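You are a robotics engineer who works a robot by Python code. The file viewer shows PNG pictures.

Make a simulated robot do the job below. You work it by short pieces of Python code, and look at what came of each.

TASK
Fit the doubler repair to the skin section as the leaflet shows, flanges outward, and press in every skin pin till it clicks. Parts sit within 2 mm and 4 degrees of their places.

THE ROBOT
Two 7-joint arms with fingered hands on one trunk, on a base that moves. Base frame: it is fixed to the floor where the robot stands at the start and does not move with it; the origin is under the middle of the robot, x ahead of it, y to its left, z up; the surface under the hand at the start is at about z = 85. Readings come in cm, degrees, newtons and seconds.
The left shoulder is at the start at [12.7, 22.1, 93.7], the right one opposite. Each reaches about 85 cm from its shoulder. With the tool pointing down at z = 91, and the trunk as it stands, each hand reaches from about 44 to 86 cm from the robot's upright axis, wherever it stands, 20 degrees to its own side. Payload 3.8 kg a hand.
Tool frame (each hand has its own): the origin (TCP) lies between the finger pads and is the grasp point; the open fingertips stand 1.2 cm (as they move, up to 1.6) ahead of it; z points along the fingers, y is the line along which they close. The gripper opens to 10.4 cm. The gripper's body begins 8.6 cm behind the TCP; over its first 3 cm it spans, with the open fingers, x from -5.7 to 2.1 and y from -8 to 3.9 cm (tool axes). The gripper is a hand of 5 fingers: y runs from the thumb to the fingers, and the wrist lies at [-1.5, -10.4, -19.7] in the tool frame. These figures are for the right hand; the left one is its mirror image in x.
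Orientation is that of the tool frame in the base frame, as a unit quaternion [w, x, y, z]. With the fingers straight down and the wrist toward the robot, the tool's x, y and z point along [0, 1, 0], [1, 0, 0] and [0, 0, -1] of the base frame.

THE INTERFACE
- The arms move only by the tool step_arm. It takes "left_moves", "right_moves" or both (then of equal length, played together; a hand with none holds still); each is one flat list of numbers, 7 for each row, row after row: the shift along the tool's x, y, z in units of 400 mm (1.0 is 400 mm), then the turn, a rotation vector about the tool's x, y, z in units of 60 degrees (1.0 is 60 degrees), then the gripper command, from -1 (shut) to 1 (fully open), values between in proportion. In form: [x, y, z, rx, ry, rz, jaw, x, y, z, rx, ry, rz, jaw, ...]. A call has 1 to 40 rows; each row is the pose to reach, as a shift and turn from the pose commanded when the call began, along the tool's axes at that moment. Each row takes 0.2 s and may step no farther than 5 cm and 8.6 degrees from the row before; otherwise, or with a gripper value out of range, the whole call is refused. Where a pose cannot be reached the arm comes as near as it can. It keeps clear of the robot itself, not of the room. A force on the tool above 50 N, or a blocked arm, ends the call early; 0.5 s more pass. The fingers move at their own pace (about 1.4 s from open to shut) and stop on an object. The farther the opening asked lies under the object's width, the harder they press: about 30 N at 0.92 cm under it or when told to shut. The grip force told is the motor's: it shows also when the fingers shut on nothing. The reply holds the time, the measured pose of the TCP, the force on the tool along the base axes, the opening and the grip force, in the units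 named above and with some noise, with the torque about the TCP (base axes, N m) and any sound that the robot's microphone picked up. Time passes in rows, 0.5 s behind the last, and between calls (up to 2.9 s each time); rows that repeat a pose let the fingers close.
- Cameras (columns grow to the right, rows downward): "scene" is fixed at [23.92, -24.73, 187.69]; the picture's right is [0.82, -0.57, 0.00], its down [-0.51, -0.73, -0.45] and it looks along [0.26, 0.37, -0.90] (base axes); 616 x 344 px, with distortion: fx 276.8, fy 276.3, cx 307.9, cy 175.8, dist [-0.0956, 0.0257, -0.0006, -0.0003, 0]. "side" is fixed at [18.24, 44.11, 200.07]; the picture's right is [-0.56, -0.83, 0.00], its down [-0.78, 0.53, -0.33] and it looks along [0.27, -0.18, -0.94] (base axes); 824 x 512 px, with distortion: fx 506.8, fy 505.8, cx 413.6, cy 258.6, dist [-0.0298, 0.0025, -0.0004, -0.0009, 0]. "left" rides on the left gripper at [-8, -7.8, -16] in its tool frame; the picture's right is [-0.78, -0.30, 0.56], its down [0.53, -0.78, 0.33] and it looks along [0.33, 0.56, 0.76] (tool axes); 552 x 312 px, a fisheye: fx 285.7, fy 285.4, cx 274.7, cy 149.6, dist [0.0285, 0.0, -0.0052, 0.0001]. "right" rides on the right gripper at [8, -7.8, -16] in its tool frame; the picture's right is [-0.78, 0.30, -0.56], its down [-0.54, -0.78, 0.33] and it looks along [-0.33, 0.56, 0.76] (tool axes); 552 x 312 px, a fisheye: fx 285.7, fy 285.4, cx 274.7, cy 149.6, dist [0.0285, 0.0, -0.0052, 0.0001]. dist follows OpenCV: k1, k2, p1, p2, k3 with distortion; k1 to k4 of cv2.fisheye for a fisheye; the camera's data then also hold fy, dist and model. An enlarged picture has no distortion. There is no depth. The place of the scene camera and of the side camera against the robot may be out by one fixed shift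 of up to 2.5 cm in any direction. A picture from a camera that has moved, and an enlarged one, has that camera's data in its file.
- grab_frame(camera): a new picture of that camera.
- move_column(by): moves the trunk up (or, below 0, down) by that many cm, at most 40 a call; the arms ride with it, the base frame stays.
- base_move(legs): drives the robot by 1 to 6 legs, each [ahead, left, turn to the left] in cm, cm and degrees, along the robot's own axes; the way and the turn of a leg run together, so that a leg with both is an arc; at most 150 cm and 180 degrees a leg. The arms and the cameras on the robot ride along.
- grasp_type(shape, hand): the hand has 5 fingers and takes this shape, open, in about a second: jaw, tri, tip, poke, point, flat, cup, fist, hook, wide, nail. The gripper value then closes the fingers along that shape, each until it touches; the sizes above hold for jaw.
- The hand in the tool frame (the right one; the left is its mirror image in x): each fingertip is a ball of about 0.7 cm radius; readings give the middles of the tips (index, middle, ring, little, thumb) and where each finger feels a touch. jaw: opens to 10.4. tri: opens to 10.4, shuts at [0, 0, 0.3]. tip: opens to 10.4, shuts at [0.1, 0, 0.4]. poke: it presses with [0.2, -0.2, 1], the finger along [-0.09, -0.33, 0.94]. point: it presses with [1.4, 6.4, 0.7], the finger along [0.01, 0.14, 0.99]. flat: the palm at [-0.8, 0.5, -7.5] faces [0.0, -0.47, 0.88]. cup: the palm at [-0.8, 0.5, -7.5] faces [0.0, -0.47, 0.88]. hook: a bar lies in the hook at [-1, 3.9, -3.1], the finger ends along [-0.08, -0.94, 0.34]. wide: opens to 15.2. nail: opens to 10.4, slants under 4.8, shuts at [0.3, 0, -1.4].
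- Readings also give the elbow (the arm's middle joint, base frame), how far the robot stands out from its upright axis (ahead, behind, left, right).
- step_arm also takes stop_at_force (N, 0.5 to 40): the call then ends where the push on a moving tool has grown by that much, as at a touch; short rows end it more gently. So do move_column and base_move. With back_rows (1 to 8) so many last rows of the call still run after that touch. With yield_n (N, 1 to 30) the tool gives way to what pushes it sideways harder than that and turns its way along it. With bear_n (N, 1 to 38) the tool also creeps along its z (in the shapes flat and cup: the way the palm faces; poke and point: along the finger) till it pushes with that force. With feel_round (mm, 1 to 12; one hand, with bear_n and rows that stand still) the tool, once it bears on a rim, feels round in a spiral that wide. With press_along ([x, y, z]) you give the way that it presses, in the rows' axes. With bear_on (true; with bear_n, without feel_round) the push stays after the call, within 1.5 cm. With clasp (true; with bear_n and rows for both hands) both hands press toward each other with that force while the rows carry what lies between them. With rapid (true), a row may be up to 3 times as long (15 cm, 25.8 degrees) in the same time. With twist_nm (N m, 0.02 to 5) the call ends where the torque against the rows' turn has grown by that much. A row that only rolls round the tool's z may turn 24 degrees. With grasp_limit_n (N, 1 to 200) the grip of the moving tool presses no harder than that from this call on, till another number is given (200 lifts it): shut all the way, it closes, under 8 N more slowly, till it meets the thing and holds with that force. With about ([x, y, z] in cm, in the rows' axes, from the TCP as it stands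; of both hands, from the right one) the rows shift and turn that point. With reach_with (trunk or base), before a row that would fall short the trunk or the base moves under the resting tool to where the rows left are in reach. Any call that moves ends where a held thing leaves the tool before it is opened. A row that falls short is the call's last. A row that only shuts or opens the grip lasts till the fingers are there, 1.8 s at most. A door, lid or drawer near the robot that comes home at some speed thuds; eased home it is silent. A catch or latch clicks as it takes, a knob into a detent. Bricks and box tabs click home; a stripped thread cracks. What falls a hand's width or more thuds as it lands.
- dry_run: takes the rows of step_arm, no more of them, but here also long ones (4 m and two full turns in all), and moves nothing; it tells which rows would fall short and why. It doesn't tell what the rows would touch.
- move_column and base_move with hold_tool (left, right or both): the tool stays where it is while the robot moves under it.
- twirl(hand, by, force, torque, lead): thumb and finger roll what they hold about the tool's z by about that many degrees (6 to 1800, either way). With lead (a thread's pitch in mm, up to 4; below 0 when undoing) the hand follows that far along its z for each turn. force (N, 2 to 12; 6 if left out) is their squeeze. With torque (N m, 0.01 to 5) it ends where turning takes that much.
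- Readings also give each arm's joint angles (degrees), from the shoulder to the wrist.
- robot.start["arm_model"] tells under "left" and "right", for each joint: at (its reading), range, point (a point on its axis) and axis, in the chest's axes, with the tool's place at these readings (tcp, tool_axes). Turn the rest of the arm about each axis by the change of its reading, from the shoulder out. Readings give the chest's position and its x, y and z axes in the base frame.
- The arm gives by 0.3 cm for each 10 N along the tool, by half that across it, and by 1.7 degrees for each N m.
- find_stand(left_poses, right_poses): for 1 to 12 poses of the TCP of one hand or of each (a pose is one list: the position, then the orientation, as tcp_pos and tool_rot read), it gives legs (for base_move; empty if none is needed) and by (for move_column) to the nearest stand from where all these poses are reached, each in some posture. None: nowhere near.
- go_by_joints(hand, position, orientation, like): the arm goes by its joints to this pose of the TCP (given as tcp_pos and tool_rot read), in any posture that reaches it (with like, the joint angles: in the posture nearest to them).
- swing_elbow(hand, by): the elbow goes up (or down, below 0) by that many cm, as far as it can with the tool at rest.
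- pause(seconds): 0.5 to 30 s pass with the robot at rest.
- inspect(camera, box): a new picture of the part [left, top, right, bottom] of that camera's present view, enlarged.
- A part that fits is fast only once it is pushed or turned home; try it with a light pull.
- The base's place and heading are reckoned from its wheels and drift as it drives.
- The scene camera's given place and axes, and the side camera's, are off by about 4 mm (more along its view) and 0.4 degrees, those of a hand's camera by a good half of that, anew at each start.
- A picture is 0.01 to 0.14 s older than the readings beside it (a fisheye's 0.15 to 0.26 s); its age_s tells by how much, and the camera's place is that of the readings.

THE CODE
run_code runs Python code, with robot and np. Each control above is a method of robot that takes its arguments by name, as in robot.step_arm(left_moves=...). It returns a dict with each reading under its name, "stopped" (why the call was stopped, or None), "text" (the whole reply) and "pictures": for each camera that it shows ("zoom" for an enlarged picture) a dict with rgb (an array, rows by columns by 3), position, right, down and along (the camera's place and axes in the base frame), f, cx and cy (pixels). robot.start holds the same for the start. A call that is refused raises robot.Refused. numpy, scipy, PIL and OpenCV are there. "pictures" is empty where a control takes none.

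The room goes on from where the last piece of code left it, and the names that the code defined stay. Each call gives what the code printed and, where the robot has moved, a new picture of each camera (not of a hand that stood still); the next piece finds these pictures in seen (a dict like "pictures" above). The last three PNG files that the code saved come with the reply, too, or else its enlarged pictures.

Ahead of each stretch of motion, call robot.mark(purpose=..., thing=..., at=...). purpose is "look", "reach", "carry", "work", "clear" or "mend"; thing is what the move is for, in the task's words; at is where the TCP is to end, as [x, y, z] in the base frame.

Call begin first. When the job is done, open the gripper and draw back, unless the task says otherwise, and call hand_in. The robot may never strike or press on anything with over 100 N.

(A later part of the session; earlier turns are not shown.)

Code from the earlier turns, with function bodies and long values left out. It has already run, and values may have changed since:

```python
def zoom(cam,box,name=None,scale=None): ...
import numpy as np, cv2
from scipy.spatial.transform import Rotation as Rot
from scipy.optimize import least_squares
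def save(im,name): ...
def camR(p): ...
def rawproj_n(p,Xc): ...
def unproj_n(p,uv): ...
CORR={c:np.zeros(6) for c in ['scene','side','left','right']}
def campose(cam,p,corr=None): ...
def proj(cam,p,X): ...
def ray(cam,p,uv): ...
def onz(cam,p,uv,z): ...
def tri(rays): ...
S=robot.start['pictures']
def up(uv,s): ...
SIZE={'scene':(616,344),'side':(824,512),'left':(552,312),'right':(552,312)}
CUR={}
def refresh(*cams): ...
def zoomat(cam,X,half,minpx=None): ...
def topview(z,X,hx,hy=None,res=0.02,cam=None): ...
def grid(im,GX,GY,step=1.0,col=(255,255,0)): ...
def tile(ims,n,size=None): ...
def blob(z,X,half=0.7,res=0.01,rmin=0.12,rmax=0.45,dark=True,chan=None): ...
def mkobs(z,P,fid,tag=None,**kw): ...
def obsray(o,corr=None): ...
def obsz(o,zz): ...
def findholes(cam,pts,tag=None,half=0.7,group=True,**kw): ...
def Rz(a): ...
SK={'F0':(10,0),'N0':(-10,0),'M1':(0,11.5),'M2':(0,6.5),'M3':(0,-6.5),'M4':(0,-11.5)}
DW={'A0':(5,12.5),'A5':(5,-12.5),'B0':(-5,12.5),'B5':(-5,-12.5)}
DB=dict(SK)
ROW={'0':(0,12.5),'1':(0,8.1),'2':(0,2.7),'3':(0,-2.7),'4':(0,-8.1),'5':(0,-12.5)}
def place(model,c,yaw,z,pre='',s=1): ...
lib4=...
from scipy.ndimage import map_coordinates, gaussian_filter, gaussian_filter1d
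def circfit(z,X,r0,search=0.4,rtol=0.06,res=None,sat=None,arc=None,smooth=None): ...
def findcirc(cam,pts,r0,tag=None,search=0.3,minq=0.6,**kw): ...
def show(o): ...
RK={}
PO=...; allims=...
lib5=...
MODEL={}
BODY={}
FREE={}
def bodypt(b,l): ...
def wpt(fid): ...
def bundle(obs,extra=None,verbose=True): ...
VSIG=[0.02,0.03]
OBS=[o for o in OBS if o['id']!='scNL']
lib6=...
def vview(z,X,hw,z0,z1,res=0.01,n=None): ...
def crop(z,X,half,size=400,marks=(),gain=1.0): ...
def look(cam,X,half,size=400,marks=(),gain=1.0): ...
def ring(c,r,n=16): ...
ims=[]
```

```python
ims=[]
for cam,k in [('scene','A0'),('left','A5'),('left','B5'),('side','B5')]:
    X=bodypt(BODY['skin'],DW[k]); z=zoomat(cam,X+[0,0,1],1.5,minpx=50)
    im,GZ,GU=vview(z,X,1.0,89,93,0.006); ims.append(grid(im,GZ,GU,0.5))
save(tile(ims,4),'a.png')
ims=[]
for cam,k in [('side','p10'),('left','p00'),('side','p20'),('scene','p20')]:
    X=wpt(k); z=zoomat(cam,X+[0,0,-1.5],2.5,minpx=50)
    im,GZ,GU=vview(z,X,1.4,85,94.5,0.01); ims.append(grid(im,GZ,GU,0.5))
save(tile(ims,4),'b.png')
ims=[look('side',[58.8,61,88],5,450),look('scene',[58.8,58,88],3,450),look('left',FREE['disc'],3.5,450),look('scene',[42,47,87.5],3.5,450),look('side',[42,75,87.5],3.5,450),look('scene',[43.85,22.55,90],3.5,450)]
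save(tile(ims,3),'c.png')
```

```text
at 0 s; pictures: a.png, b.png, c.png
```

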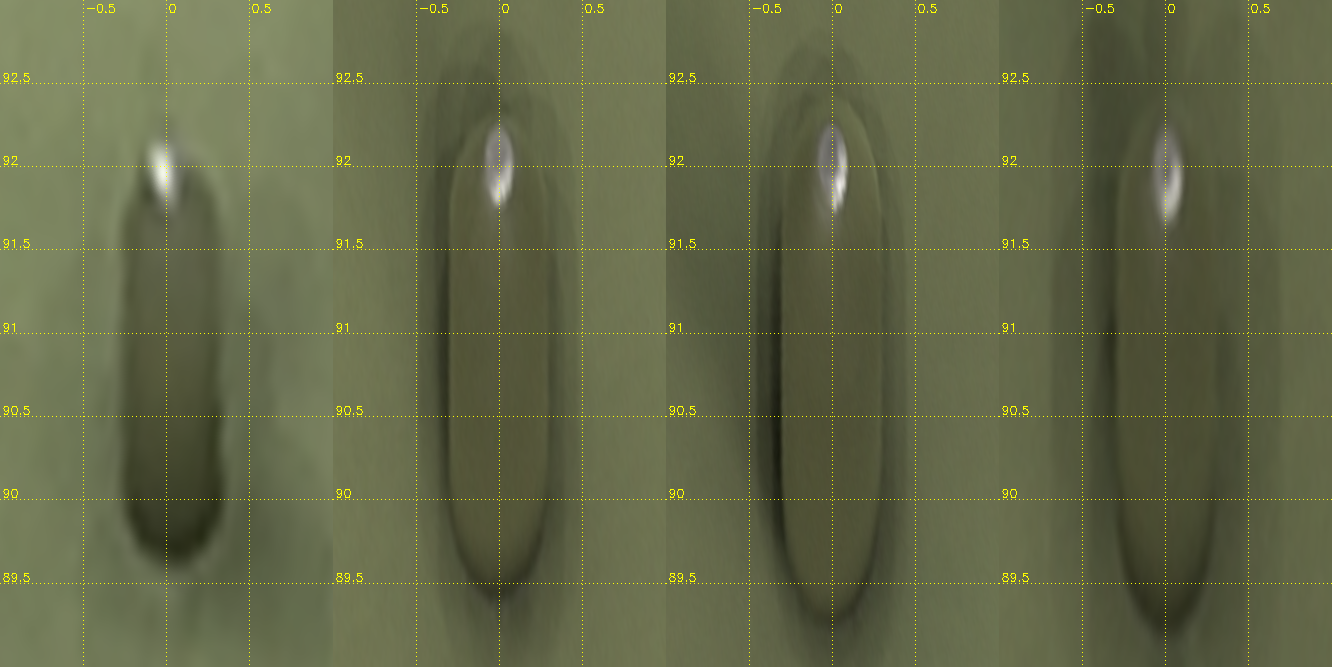

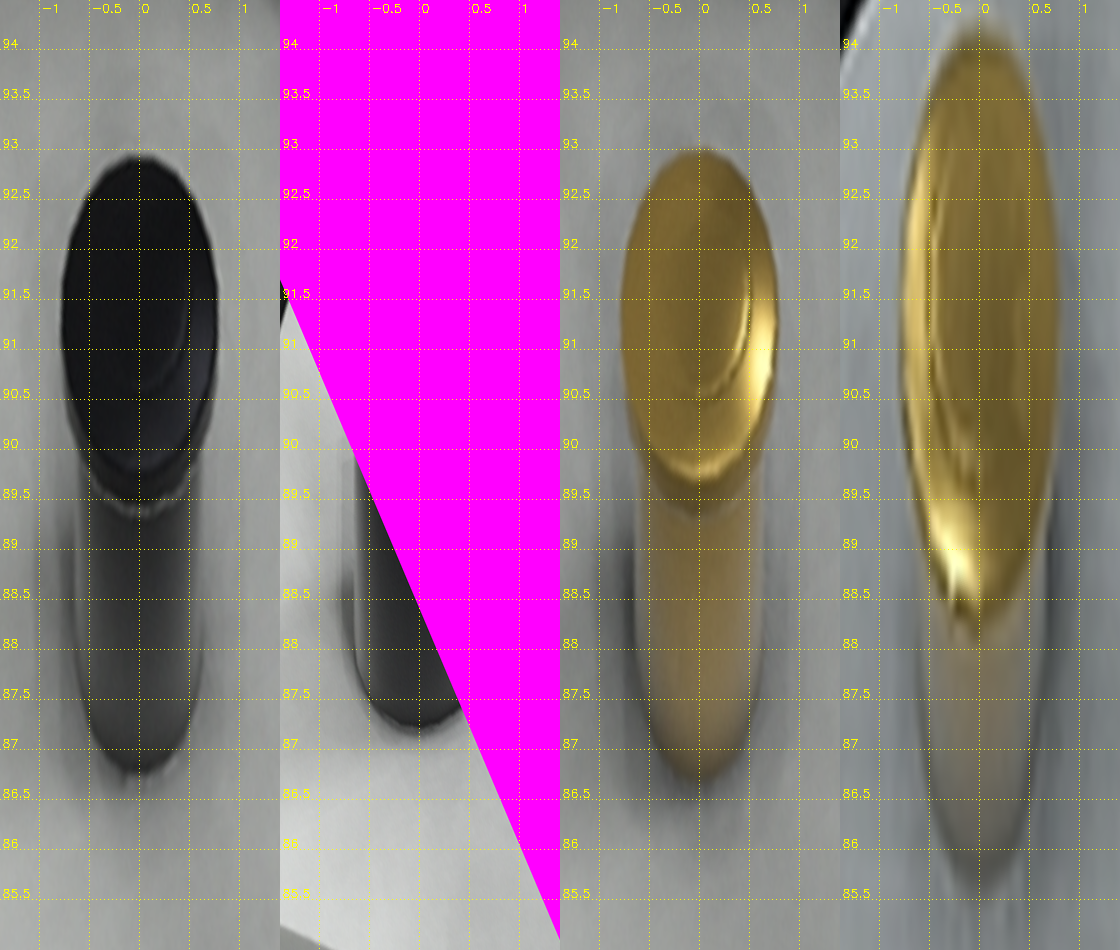

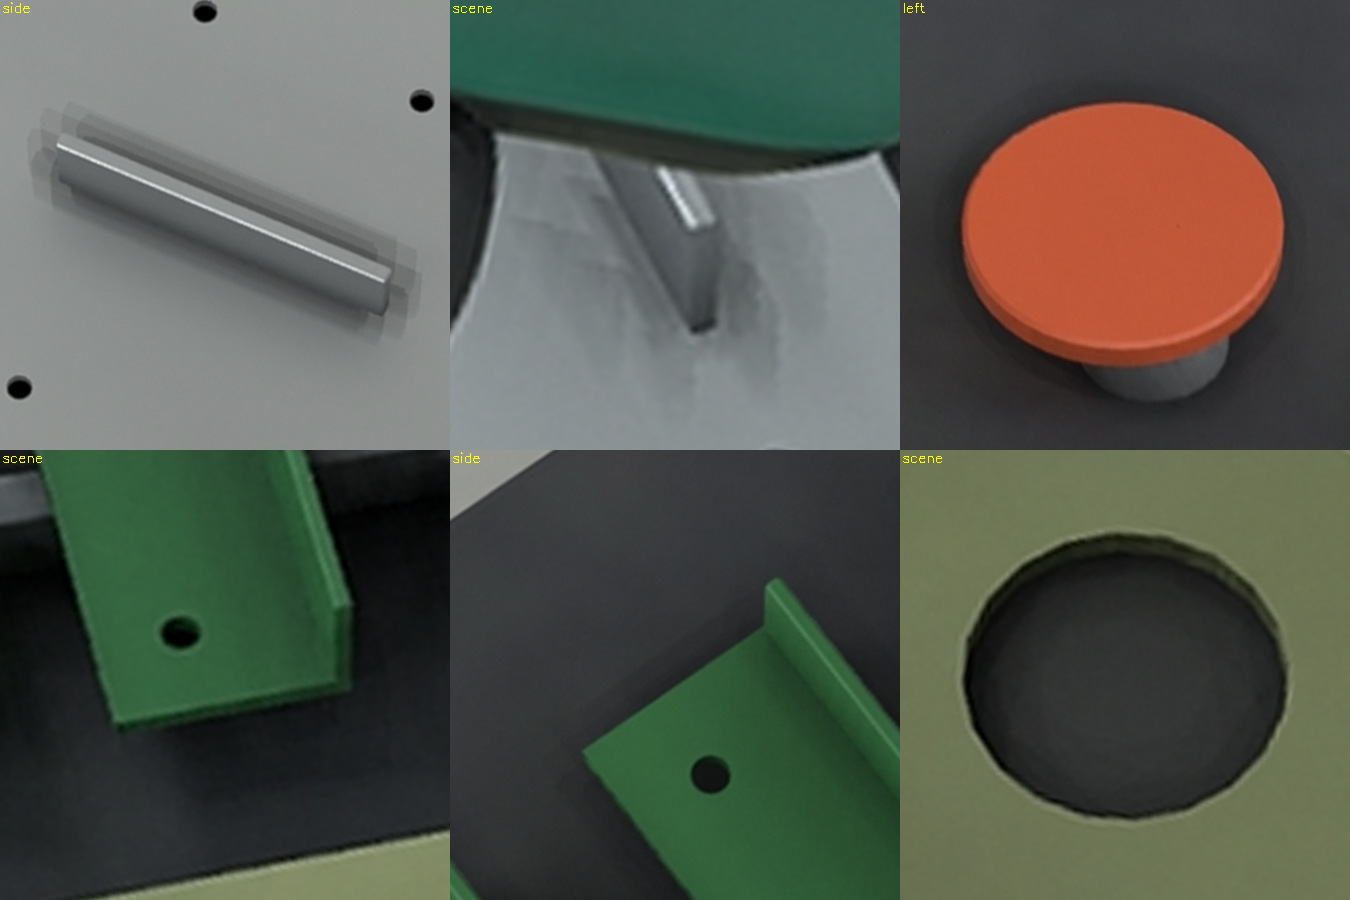

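```python
ims=[]
for cam in ['right','left','side']:
    o,i=findcirc(cam,{'disc':FREE['disc']},2.45,search=0.2,minq=0.2); show(o); ims+=i
for cam in ['scene','left']:
    o,i=findcirc(cam,{'cut':BODY['skin'][:3]},2.47,search=0.2,minq=0.2); show(o); ims+=i
out=[]
z=zoomat('left',BODY['skin'][:3],3); im,GX,GY=topview(z,BODY['skin'][:3],3,3,0.01); out.append(grid(im,GX,GY,1))
z=zoomat('right',FREE['disc'],3); im,GX,GY=topview(z,FREE['disc'],3,3,0.01); out.append(grid(im,GX,GY,1))
save(tile(out,2),'a.png')
out=[]
X=bodypt(BODY['g1'],(0,-14,0)); z=zoomat('scene',X+[0,0,1],3,minpx=50); im,GZ,GU=vview(z,X,3,85.5,90.5,0.01,n=[1,0,0]); out.append(grid(im,GZ,GU,0.5))
X=bodypt(BODY['d'],(0,-4,0)); z=zoomat('scene',X+[0,0,1],3,minpx=50); im,GZ,GU=vview(z,X,3,85.5,90.5,0.01,n=[1,0,0]); out.append(grid(im,GZ,GU,0.5))
X=bodypt(BODY['s1'],(0,-14,0)); z=zoomat('left',X+[0,0,0],3,minpx=50); im,GZ,GU=vview(z,X,3,83,88,0.01,n=[1,0,0]); out.append(grid(im,GZ,GU,0.5))
X=bodypt(BODY['d'],(0,-14.5,0)); z=zoomat('left',X+[6,0,0],3,minpx=50); im,GZ,GU=vview(z,X+[6,0,0],3,84,89,0.01,n=[1,0,0]); out.append(grid(im,GZ,GU,0.5))
save(tile(out,2),'b.png')
X=FREE['disc'];z=zoomat('left',X,3); im,GZ,GU=vview(z,X,3,82,90,0.01); i1=grid(im,GZ,GU,0.5)
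X=BODY['skin'][:3];z=zoomat('scene',X,3,minpx=50); im,GZ,GU=vview(z,X,3,86.5,94.5,0.01); i2=grid(im,GZ,GU,0.5)
save(tile([i1,i2],2),'c.png')
```

```text
[('disc', [60.23, -4.9, 86.93], 2.519)]
[('disc', [60.28, -4.89, 86.93], 2.503)]
[('disc', [60.22, -4.82, 86.93], 2.545)]
[('cut', [43.86, 22.56, 90.0], 2.515)]
[('cut', [43.84, 22.56, 90.0], 2.507)]
at 0 s; pictures: a.png, b.png, c.png
```

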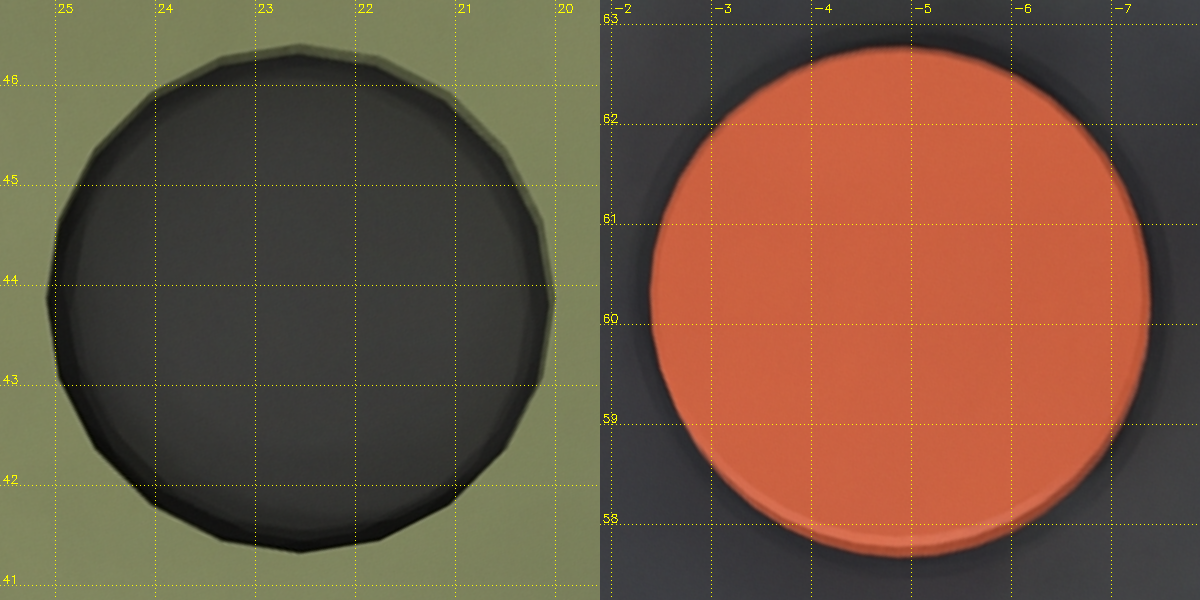

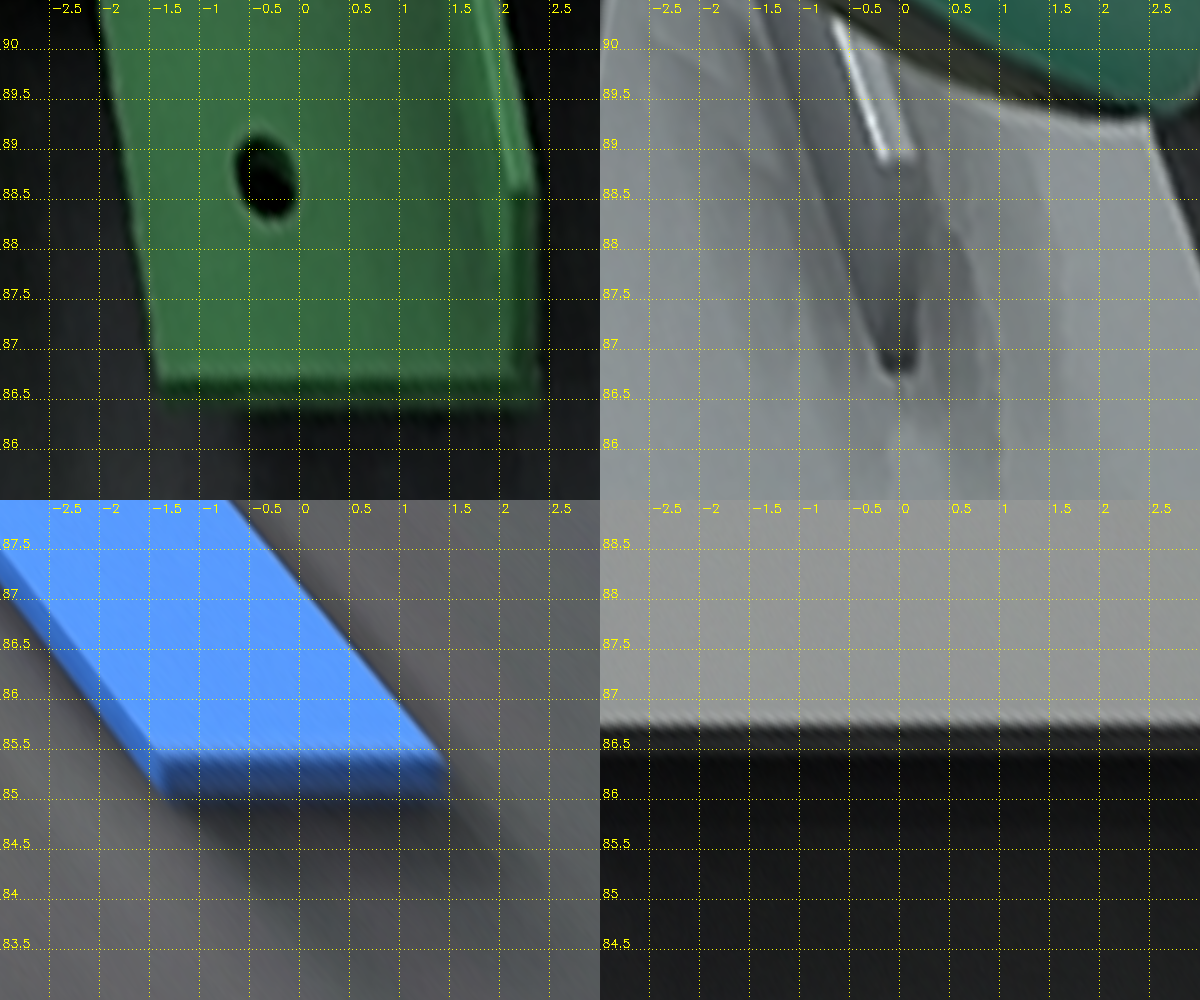

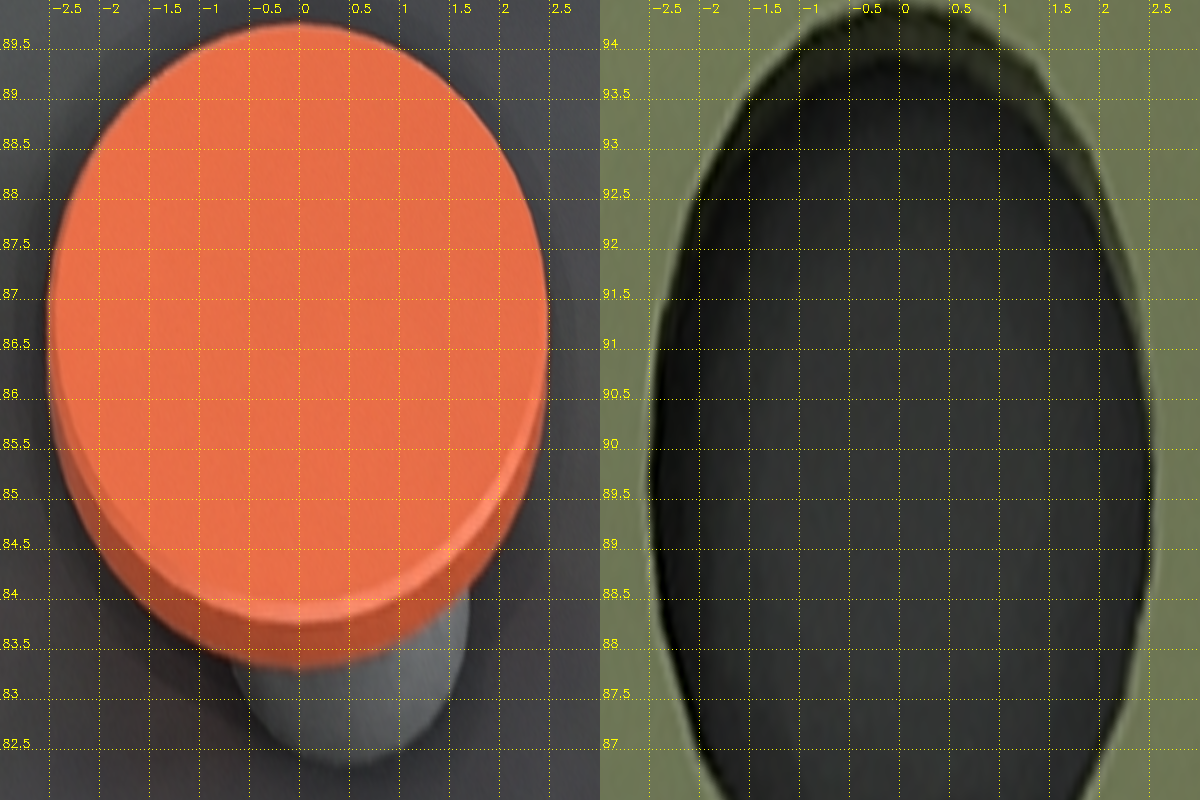

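```python
lib7=r'''
R0=np.array([[0,1,0],[1,0,0],[0,0,-1.]]).T
def Ry_(a): return Rot.from_euler('y',a,degrees=True).as_matrix()
def Rx_(a): return Rot.from_euler('x',a,degrees=True).as_matrix()
def ori(yaw=0,pitch=0,roll=0): return Rz(yaw)@Ry_(-pitch)@Rx_(roll)@R0
def q2R(q): return Rot.from_quat([q[1],q[2],q[3],q[0]]).as_matrix()
def R2q(R): q=Rot.from_matrix(R).as_quat(); return [float(q[3]),float(q[0]),float(q[1]),float(q[2])]
def pose(p,R): return [float(v) for v in p]+R2q(R)
def row(p0,Ra,p,R,g): return list(Ra.T@(np.array(p,float)-p0)/40)+list(np.degrees(Rot.from_matrix(Ra.T@R).as_rotvec())/60)+[float(g)]
AM=robot.start['arm_model']
def fk(h,q,full=False):
    m=AM[h]; R=np.eye(3); t=np.zeros(3); pts=[]; ax=[]
    for i in range(7):
        a=np.array(m['axis'][i]); a=a/np.linalg.norm(a); p=np.array(m['point'][i])
        pts.append(R@p+t); ax.append(R@a)
        Ri=Rot.from_rotvec(a*np.radians(q[i]-m['at'][i])).as_matrix()
        t=R@(p-Ri@p)+t; R=R@Ri
    P=R@np.array(m['tcp'])+t; RT=R@np.array(m['tool_axes']).T
    return (P,RT,np.array(pts),np.array(ax)) if full else (P,RT)
'''
open('lib7.py','w').write(lib7); exec(lib7)
def fs(**kw):
    r=robot.find_stand(**kw); return r['text']
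print('disc',fs(right_poses=[pose([60.2,-4.9,87],ori(0)),pose([43.9,22.6,91],ori(0))]))
print('disc45',fs(right_poses=[pose([60.2,-4.9,87],ori(20)),pose([43.9,22.6,91],ori(60))]))
print('doubler',fs(left_poses=[pose([58.8,61,88],ori(0)),pose([43.9,22.6,91.5],ori(0))]))
print('s1',fs(left_poses=[pose([75,53.4,85.4],ori(0)),pose([38.9,22.6,91],ori(0))]))
print('s2',fs(left_poses=[pose([89.6,48.2,85.4],ori(9.5))]))
print('s2+place',fs(left_poses=[pose([89.6,48.2,85.4],ori(9.5)),pose([48.9,22.6,91],ori(0))]))
print('g1',fs(left_poses=[pose([43.9,61,88],ori(0)),pose([51.1,22.6,92.5],ori(0))]))
print('g2',fs(left_poses=[pose([37.1,61,88],ori(0)),pose([36.6,22.6,92.5],ori(180))]))
print('g2b',fs(left_poses=[pose([37.1,61,88],ori(180)),pose([36.6,22.6,92.5],ori(0))]))
print('g1c',fs(left_poses=[pose([43.9,61,88],ori(180))]))
print('g1d',fs(left_poses=[pose([36.6,22.6,92.5],ori(180))]))
print('pins',fs(right_poses=[pose([x,y,91],ori(0)) for x in(33.9,48.9) for y in(-4.5,-18)]+[pose([x,y,93.5],ori(0)) for x in(33.9,53.9) for y in(11,34)]))
```

```text
disc legs: []
by: 0.0
disc45 legs: []
by: 0.0
doubler legs: [[0.0, 7.5, 0.0]]
by: 0.0
s1 legs: [[7.5, 30.0, 0.0]]
by: 10.0
s2 legs: [[15.0, 45.0, 0.0], [0.0, 0.0, -30.0]]
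by: 10.0
s2+place legs: [[15.0, 45.0, 0.0], [0.0, 0.0, -30.0]]
by: 10.0
g1 legs: []
by: 0.0
g2 legs: []
by: 0.0
g2b legs: [[-7.5, 15.0, 0.0]]
by: 0.0
g1c legs: [[0.0, 15.0, 0.0]]
by: 0.0
g1d legs: []
by: 0.0
pins legs: [[-15.0, 30.0, 0.0], [0.0, 0.0, 15.0]]
by: 0.0
at 0 s; pictures: scene, side
```

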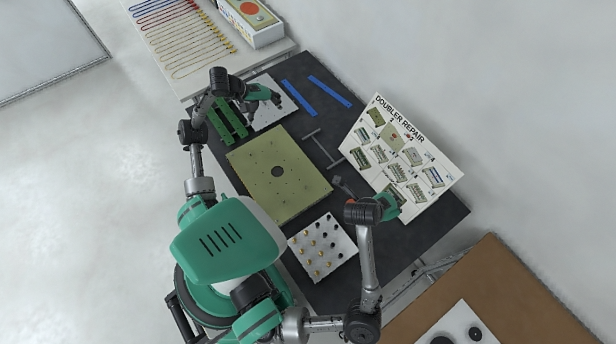

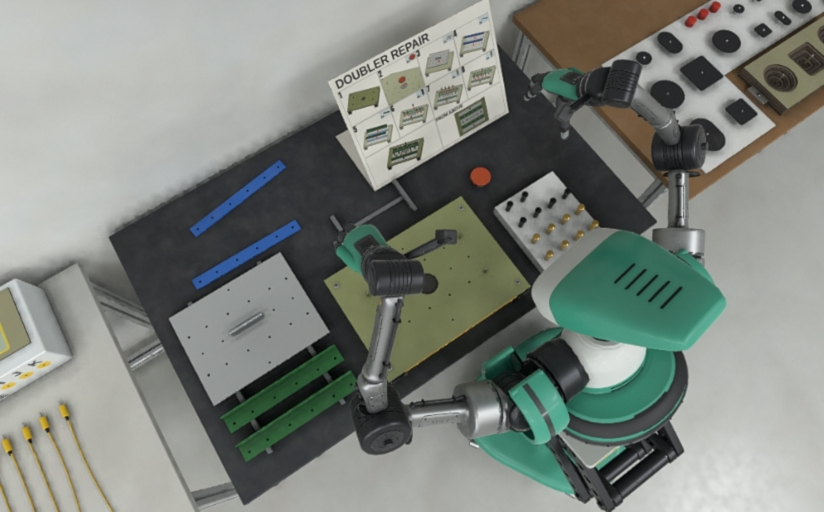

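```python
zoom('side',[380,220,780,512],'a.png',1.7)
zoom('scene',[130,150,400,344],'b.png',2.2)
zoom('left',[380,180,552,312],'c.png',2)
# leaflet corners
def tri2(pa,pb): return tri([ray('scene',S['scene'],pa),ray('side',S['side'],pb)])
for n,a,b in [('TL',(376,92),(328,80)),('TR',(464,174),(490,0)),('BL',(338,148),(375,190)),('BR',(406,224),(508,113))]:
    print(n,tri2(a,b))
for n,a in [('tabNL',(244,504)),('tabFL',(110,236)),('tabNR',(656,221))]: print(n,onz('side',S['side'],a,85))
print(onz('scene',S['scene'],[(470,211),(305,51)],85))
```

```text
TL (array([ 86.936,  18.836, 111.642]), [0.29457422250797743, 0.29457422250800736])
TR (array([ 86.401, -22.862, 111.789]), [0.3631963053480579, 0.3631963053480377])
BL (array([72.015, 18.963, 86.17 ]), [0.0452342941236884, 0.04523429412368147])
BR (array([ 72.34 , -22.835,  85.518]), [0.3388137823395713, 0.338813782339549])
tabNL [[26.62  79.748 85.   ]]
tabFL [[98.196 79.512 85.   ]]
tabNR [[ 26.785 -34.544  85.   ]]
[[ 98.027 -34.393  85.   ]
 [ 96.842  79.423  85.   ]]
at 0 s; pictures: a.png, b.png, c.png
```

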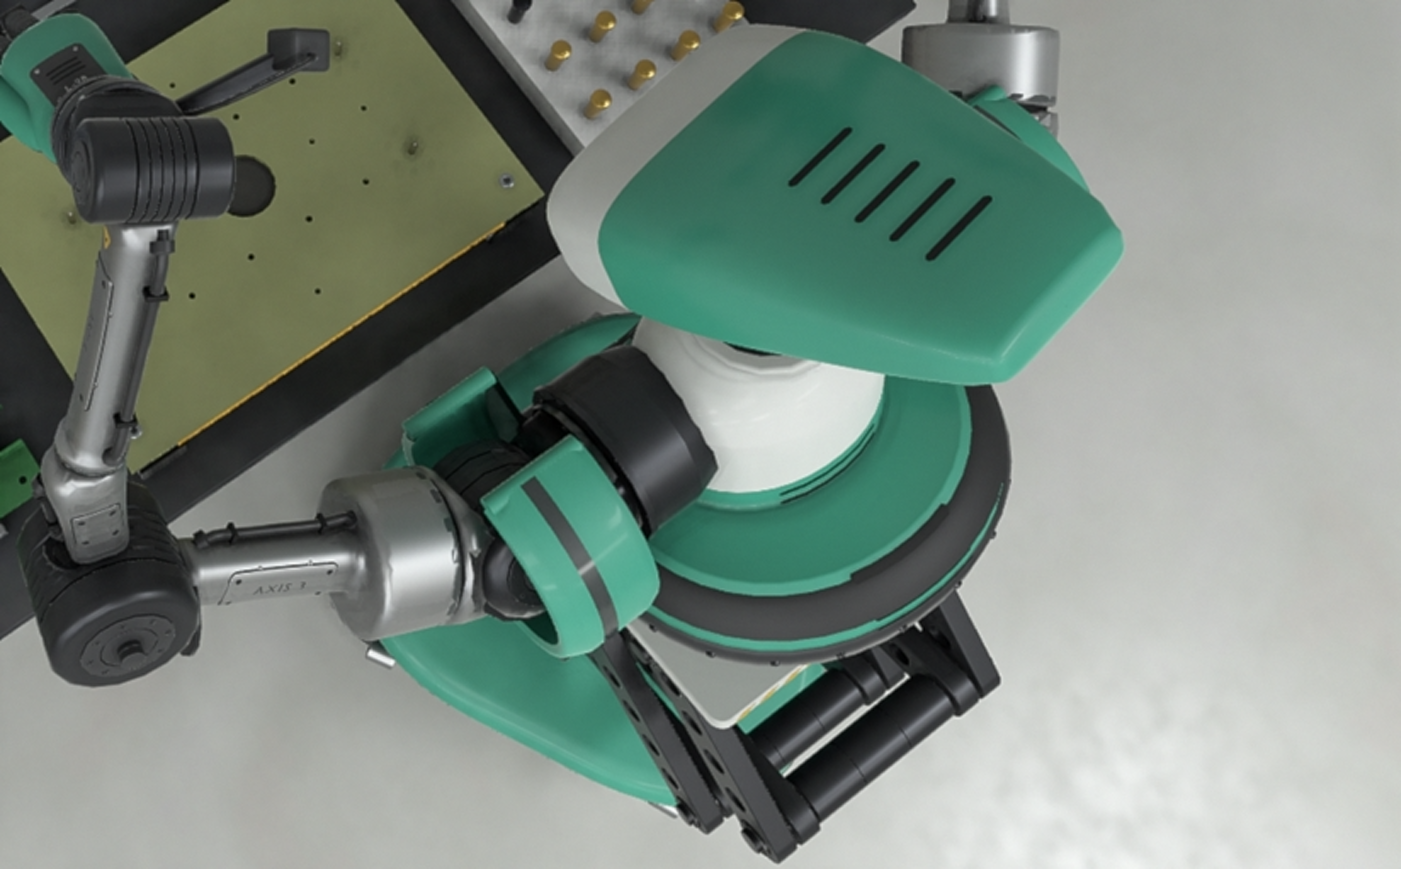

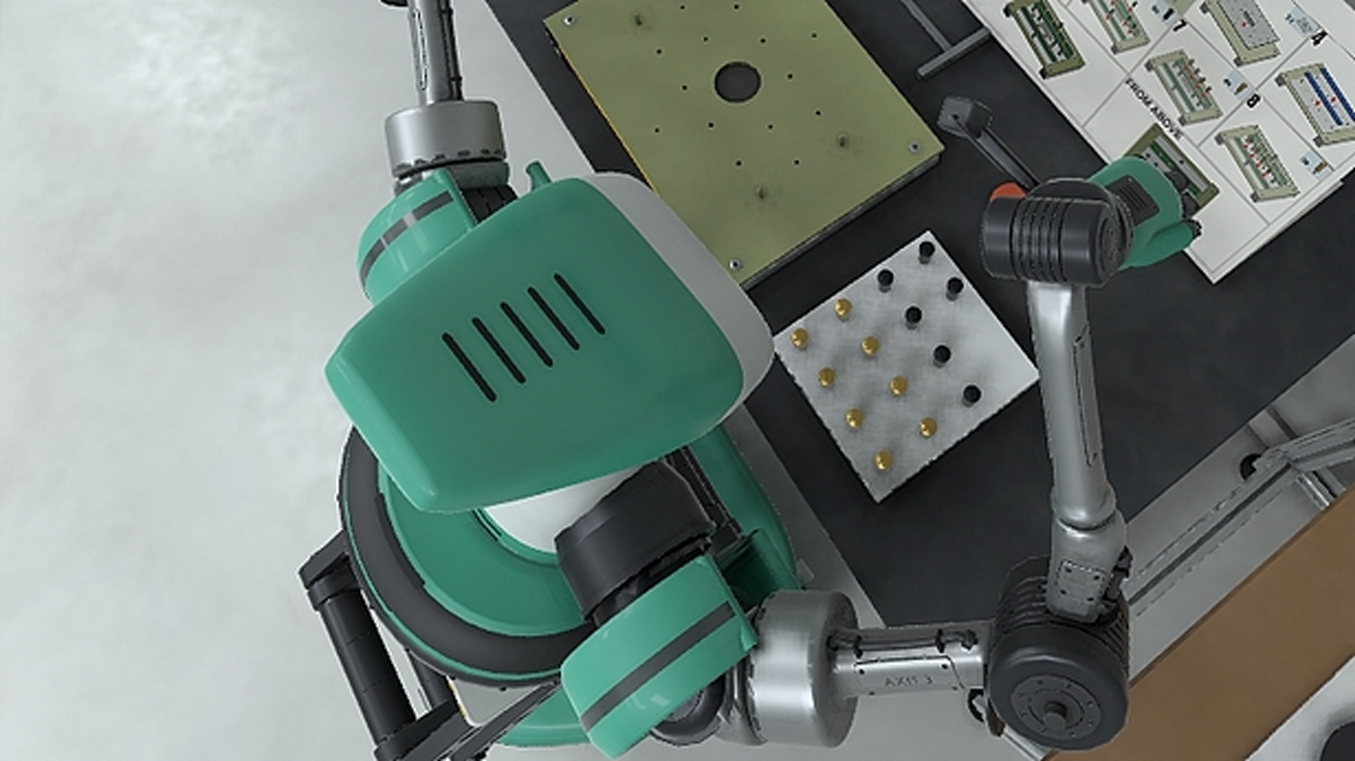

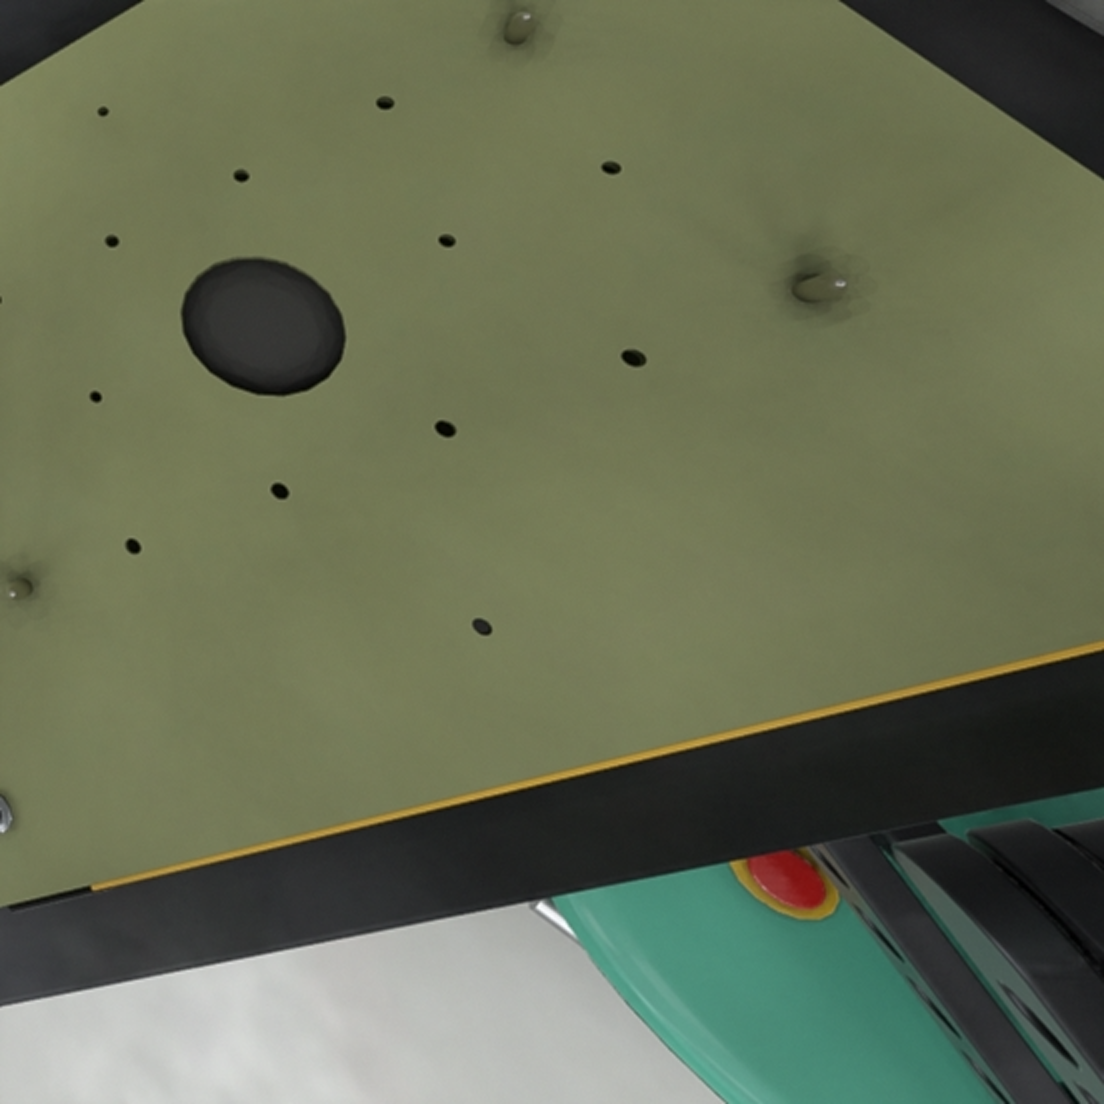

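```python
lib8=r'''
def rodr(a,th):
    K=np.array([[0,-a[2],a[1]],[a[2],0,-a[0]],[-a[1],a[0],0]]); return np.eye(3)+np.sin(th)*K+(1-np.cos(th))*K@K
_AM={h:dict(ax=np.array([np.array(a)/np.linalg.norm(a) for a in AM[h]['axis']]),pt=np.array(AM[h]['point']),at=np.array(AM[h]['at']),rg=np.array(AM[h]['range']),tcp=np.array(AM[h]['tcp']),T=np.array(AM[h]['tool_axes']).T) for h in AM}
def fk(h,q,full=False):
    m=_AM[h]; R=np.eye(3); t=np.zeros(3); pts=np.zeros((7,3)); ax=np.zeros((7,3))
    for i in range(7):
        a=m['ax'][i]; p=m['pt'][i]; pts[i]=R@p+t; ax[i]=R@a
        Ri=rodr(a,np.radians(q[i]-m['at'][i])); t=R@(p-Ri@p)+t; R=R@Ri
    P=R@m['tcp']+t; RT=R@m['T']
    return (P,RT,pts,ax) if full else (P,RT)
def rv(R): return cv2.Rodrigues(R)[0].ravel()
def ik(h,chest,p,R,q0,centre=0.0,iters=60):
    cp,cR=chest; pl=cR.T@(np.array(p,float)-cp); Rl=cR.T@R; rg=_AM[h]['rg']; q=np.array(q0,float).copy()
    mid=rg.mean(1); hw=(rg[:,1]-rg[:,0])/2
    for it in range(iters):
        P,RT,pts,ax=fk(h,q,True); e=np.r_[pl-P,20*rv(Rl@RT.T)]
        J=np.r_[np.cross(ax,P-pts).T,20*ax.T]
        w=np.ones(7)
        for _ in range(3):
            Jw=J*w; Ji=Jw.T@np.linalg.inv(Jw@Jw.T+0.3*np.eye(6)); dq=np.degrees(Ji@e)*w
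            if centre and it<iters-10:
                u=(q-mid)/hw; g=-centre*np.sign(u)*abs(u)**5*w; dq+= (g-Ji@(Jw@g))*w
            hit=((q+dq>rg[:,1])&(q>=rg[:,1]-1e-6))|((q+dq<rg[:,0])&(q<=rg[:,0]+1e-6))
            if not hit.any(): break
            w[hit]=0
        m=abs(dq).max(); 
        if m>15: dq*=15/m
        q=np.clip(q+dq,rg[:,0],rg[:,1])
        if np.linalg.norm(e)<0.02 and (not centre or it>=iters-10): break
    P,RT,pts,ax=fk(h,q,True); err=np.linalg.norm(np.r_[pl-P,20*rv(Rl@RT.T)])
    return q,err,(pts@cR.T+cp)
def margin(h,q): rg=_AM[h]['rg']; return np.minimum(q-rg[:,0],rg[:,1]-q)
def chestof(r): return np.array(r['chest position']),np.array(r['chest axes']).T
def mkchest(bx,by,byaw,cx,cz,tilt): return Rz(byaw)@np.array([cx,0,cz])+[bx,by,0], Rz(byaw)@Ry_(tilt)
'''
open('lib8.py','w').write(lib8); exec(lib8)
ch=chestof(robot.start)
for h in ['left','right']:
    P,R=fk(h,robot.start[h+'_joint angles']); print(h,ch[1]@P+ch[0])
qL=robot.start['left_joint angles']; qR=robot.start['right_joint angles']
tests=[('left','dpick',[58.8,61,88],0),('left','dplace',[43.9,22.6,91.5],0),('left','s1',[75,53.4,85.4],0),('left','s2',[89.6,48.2,85.4],9.5),('left','Bplace',[38.9,22.6,91],0),('left','g2',[37.1,61,88],0),
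 ('right','disc',[60.2,-4.9,87.3],0),('right','cut',[43.9,22.6,91],0),('right','p30',[33.9,-4.5,91],0),('right','p33',[33.9,-18,91],0),('right','N0',[33.9,22.6,93],0),('right','M1',[43.9,34,93],0)]
for name,c in [('now',ch),('y22',mkchest(0,22,0,9,95.2,24.5)),('y22 +20 t24',mkchest(0,22,0,9,115.2,24.5)),('y22 +20 t10',mkchest(0,22,0,4,115.2,10)),('y22 +35 t0',mkchest(0,22,0,0,130.2,0))]:
    print(name)
    for h,n,p,yaw in tests:
        q,err,pts=ik(h,c,p,ori(yaw),qL if h=='left' else qR,centre=20)
        print('   %-7s err %.1f'%(n,err),q.round(0),'marg %.0f'%margin(h,q).min(),'elbow',pts[3].round(0))
```

```text
left [ 47.508  32.082 112.919]
right [ 55.8   -15.31  109.801]
now
   dpick   err 0.0 [109.  79. -56.  64.  86. -80. -17.] marg 35 elbow [21. 50. 94.]
   dplace  err 0.0 [123.  79. -57. 139.  90. -97.  59.] marg 5 elbow [20. 50. 96.]
   s1      err 0.3 [125.  35. -56.   7.  70. -70. -31.] marg 5 elbow [ 37.  37. 100.]
   s2      err 10.9 [120.  29. -79.  17.  79. -62.  -4.] marg 15 elbow [39. 34. 96.]
   Bplace  err 1.1 [ 114.   82.  -42.  144.   98. -101.   61.] marg 0 elbow [19. 51. 96.]
   g2      err 0.0 [112. 122. -66.  98. 108. -77. -21.] marg 25 elbow [-0. 48. 95.]
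   disc    err 0.0 [ 134.   35.  -89.  105. -107.   85. -109.] marg 30 elbow [ 37. -36. 102.]
   cut     err 0.0 [149. -15. -86.  81. -93.  94. -84.] marg 8 elbow [ 35. -12. 109.]
   p30     err 0.0 [149.  37. -72. 142. -78. 101. -74.] marg 2 elbow [ 32. -38. 109.]
   p33     err 3.3 [ 143.   70.  -64.  144.  -71.  106. -104.] marg 0 elbow [ 23. -49. 101.]
   N0      err 0.0 [157. -17. -79.  89. -85.  99. -73.] marg 6 elbow [ 32. -11. 112.]
   M1      err 8.7 [154. -23. -89.  61. -89.  84. -82.] marg 0 elbow [ 32.  -8. 110.]
y22
   dpick   err 0.0 [108.  81. -59. 105.  80. -80.  23.] marg 35 elbow [20. 72. 94.]
   dplace  err 0.0 [144.  31. -81. 125.  88. -98.  94.] marg 17 elbow [ 35.  57. 107.]
   s1      err 0.0 [114.  47. -68.  70.  68. -75.  21.] marg 40 elbow [35. 63. 94.]
   s2      err 5.7 [121.  15. -82.  23.  71. -63.  19.] marg 21 elbow [41. 49. 97.]
   Bplace  err 0.0 [ 147.   30.  -78.  132.   93. -100.  102.] marg 12 elbow [ 35.  56. 108.]
   g2      err 0.0 [116. 127. -59. 140. 105. -76.  17.] marg 4 elbow [-3. 69. 95.]
   disc    err 0.0 [ 122.   68.  -76.  111. -105.   81. -137.] marg 33 elbow [ 26. -26.  96.]
   cut     err 0.0 [146.  29. -83. 124. -92.  96. -85.] marg 19 elbow [ 36. -12. 108.]
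   p30     err 2.8 [  93.  112.  -19.  144.  -63.   86. -137.] marg 0 elbow [  4. -28. 100.]
   p33     err 0.0 [ 127.  127.  -58.  138.  -72.   87. -166.] marg 6 elbow [ -3. -25.  92.]
   N0      err 0.0 [153.  25. -73. 132. -77. 102. -72.] marg 12 elbow [ 34. -10. 111.]
   M1      err 0.0 [149.   6. -84. 103. -91.  96. -83.] marg 19 elbow [ 37.  -0. 111.]
y22 +20 t24
   dpick   err 0.0 [ 85.  86. -69. 110.  66. -50.  32.] marg 34 elbow [ 17.  73. 112.]
   dplace  err 0.0 [121.  30. -99. 136.  54. -93. 107.] marg 8 elbow [ 39.  56. 116.]
   s1      err 0.0 [ 92.  48. -68.  72.  59. -55.  26.] marg 60 elbow [ 33.  64. 106.]
   s2      err 6.8 [104.  12. -88.  17.  74. -46.  21.] marg 15 elbow [ 41.  47. 108.]
   Bplace  err 0.0 [ 125.   26. -103.  143.   56.  -95.  118.] marg 1 elbow [ 40.  54. 118.]
   g2      err 0.8 [ 83. 131. -84. 144.  72. -28.  26.] marg 0 elbow [ -2.  68. 123.]
   disc    err 0.0 [  99.   72.  -84.  115. -127.   59. -127.] marg 29 elbow [ 24. -27. 111.]
   cut     err 0.0 [ 130.   25. -107.  134. -122.   86.  -67.] marg 10 elbow [ 39. -10. 120.]
   p30     err 8.6 [ 103.  111.  -85.  144.  -95.   59. -149.] marg 0 elbow [  5. -28. 115.]
   p33     err 2.1 [ 100.  137.  -89.  144.  -93.   42. -172.] marg 0 elbow [ -6. -22. 119.]
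   N0      err 0.8 [ 139.   14. -103.  144. -108.   91.  -49.] marg 0 elbow [ 39.  -4. 125.]
   M1      err 0.0 [ 134.    2. -103.  114. -112.   86.  -65.] marg 25 elbow [ 40.   2. 123.]
y22 +20 t10
   dpick   err 0.0 [ 74.  76. -72.  99.  67. -51.  28.] marg 45 elbow [ 17.  72. 111.]
   dplace  err 0.0 [103.  31. -99. 128.  51. -88. 100.] marg 16 elbow [ 34.  57. 115.]
   s1      err 0.0 [ 81.  36. -69.  51.  63. -52.  16.] marg 49 elbow [ 32.  59. 107.]
   s2      err 13.7 [ 86.   5. -90.   2.  84. -43.  12.] marg 0 elbow [ 36.  43. 107.]
   Bplace  err 0.0 [ 107.   29. -103.  136.   52.  -91.  110.] marg 8 elbow [ 35.  56. 117.]
   g2      err 0.0 [ 69. 120. -82. 140.  62. -34.  38.] marg 4 elbow [ -2.  71. 121.]
   disc    err 0.0 [  91.   64.  -92.  104. -124.   55. -129.] marg 40 elbow [ 23. -25. 112.]
   cut     err 0.0 [ 115.   26. -110.  126. -123.   80.  -73.] marg 18 elbow [ 35. -10. 121.]
   p30     err 5.7 [  80.  103.  -78.  144. -109.   59. -134.] marg 0 elbow [  5. -29. 116.]
   p33     err 0.0 [  39.  139.  -62.  144. -111.   11. -137.] marg 0 elbow [ -1. -21. 133.]
   N0      err 0.0 [ 127.   19. -110.  141. -114.   84.  -55.] marg 3 elbow [ 34.  -7. 127.]
   M1      err 0.0 [ 119.    3. -107.  108. -113.   80.  -70.] marg 26 elbow [ 36.   1. 123.]
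y22 +35 t0
   dpick   err 0.0 [ 52.  59. -73.  74.  60. -34.  26.] marg 70 elbow [ 18.  68. 120.]
   dplace  err 0.0 [ 52.  29. -85. 110.  18. -83.  83.] marg 32 elbow [ 25.  56. 114.]
   s1      err 8.6 [ 62.  20. -90.  20.  93. -29.  -1.] marg 18 elbow [ 29.  51. 117.]
   s2      err 28.2 [ 58.   7. -98.   3.  95. -32.  14.] marg 1 elbow [ 29.  45. 114.]
   Bplace  err 0.0 [ 47.  31. -86. 118.  12. -88.  86.] marg 26 elbow [ 24.  57. 112.]
   g2      err 0.0 [ 35.  94. -80. 119.  18. -26.  74.] marg 25 elbow [  5.  73. 130.]
   disc    err 0.0 [  70.   49. -100.   79. -134.   36. -123.] marg 30 elbow [ 24. -20. 122.]
   cut     err 0.0 [  84.   21. -118.  108. -146.   71.  -72.] marg 18 elbow [ 32.  -8. 126.]
   p30     err 0.0 [ -37.   57.    0.  138. -164.   58. -133.] marg 0 elbow [ -3. -24. 116.]
   p33     err 0.0 [  61.  104. -104.  126. -155.   25. -116.] marg 9 elbow [ -0. -29. 132.]
   N0      err 0.0 [  93.   15. -126.  126. -144.   80.  -53.] marg 18 elbow [ 33.  -5. 130.]
   M1      err 0.0 [  86.   -1. -116.   92. -134.   73.  -70.] marg 22 elbow [ 33.   3. 127.]
at 0 s; pictures: none, as the robot has not moved
```

```python
print(onz('side',S['side'],[(80,265),(188,510)],85))
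LOG=[]
def brief(r,h=None):
    s='t=%.1f stop=%s '%(r['t'],r['stopped'])
    for k in ([h] if h else ['left','right']):
        R=q2R(r[k+'_tool_rot']); e=Rot.from_matrix(R@R0.T).as_euler('ZYX',degrees=True)
        s+='\n %s p=%s ypr=%s F=%s T=%s w=%s gf=%s q=%s el=%s'%(k,r[k+'_tcp_pos'],(e*[1,-1,1]).round(1),r[k+'_contact_force'],r[k+'_ft_torque'],r[k+'_gripper_width'],r[k+'_gripper_force'],np.round(r[k+'_joint angles']),np.round(r[k+'_elbow']))
    print(s)
robot.mark(purpose="reach",thing="filler disc",at=[60.2,-4.9,87.4])
r=robot.move_column(by=12,hold_tool="both"); LOG.append(r)
print(r['text'])
```

```text
[[95.199 88.583 85.   ]
 [31.963 90.003 85.   ]]
t: 2.5
left_tcp_pos: [47.53, 32.01, 112.77]
left_tool_rot: [0.0, 0.708, 0.706, -0.001]
left_contact_force: [-0.6, 0.1, 1.1]
left_ft_torque: [0.02, -0.01, -0.02]
left_gripper_width: 10.36
left_gripper_force: 0.0
left_shape: jaw
left_fingertips: [[-0.58, 5.76, 0.29], [1.05, 5.93, 0.4], [2.73, 5.97, -0.03], [4.26, 5.67, -1.93], [0.01, -5.88, 0.24]]
left_joint angles: [133.7, 75.9, -81.6, 110.6, 89.7, -93.2, 34.6]
left_elbow: [15.36, 49.52, 113.88]
right_tcp_pos: [55.93, -15.36, 109.89]
right_tool_rot: [-0.001, 0.707, 0.707, -0.001]
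right_contact_force: [-0.3, 0.2, -0.1]
right_ft_torque: [0.02, 0.0, -0.01]
right_gripper_width: 10.37
right_gripper_force: 0.1
right_shape: jaw
right_fingertips: [[0.59, 5.86, 0.29], [-1.17, 5.89, 0.4], [-2.85, 5.94, 0.04], [-4.26, 5.67, -1.94], [0.02, -5.91, 0.25]]
right_joint angles: [111.8, 44.3, -65.8, 100.9, -108.3, 97.5, -128.8]
right_elbow: [29.56, -40.4, 113.28]
trunk travel left (down, up): [-17.0, 28.6]
robot x, y, heading: [0.02, -0.15, 0.4]
stands out: [63.5, 31.6, 56.5, 48.2]
chest position: [3.29, -0.12, 109.21]
chest axes: [[0.9766, 0.0, -0.2149], [0.0, 1.0, 0.0], [0.2149, 0.0, 0.9766]]
at 3 s; pictures: scene, side
```

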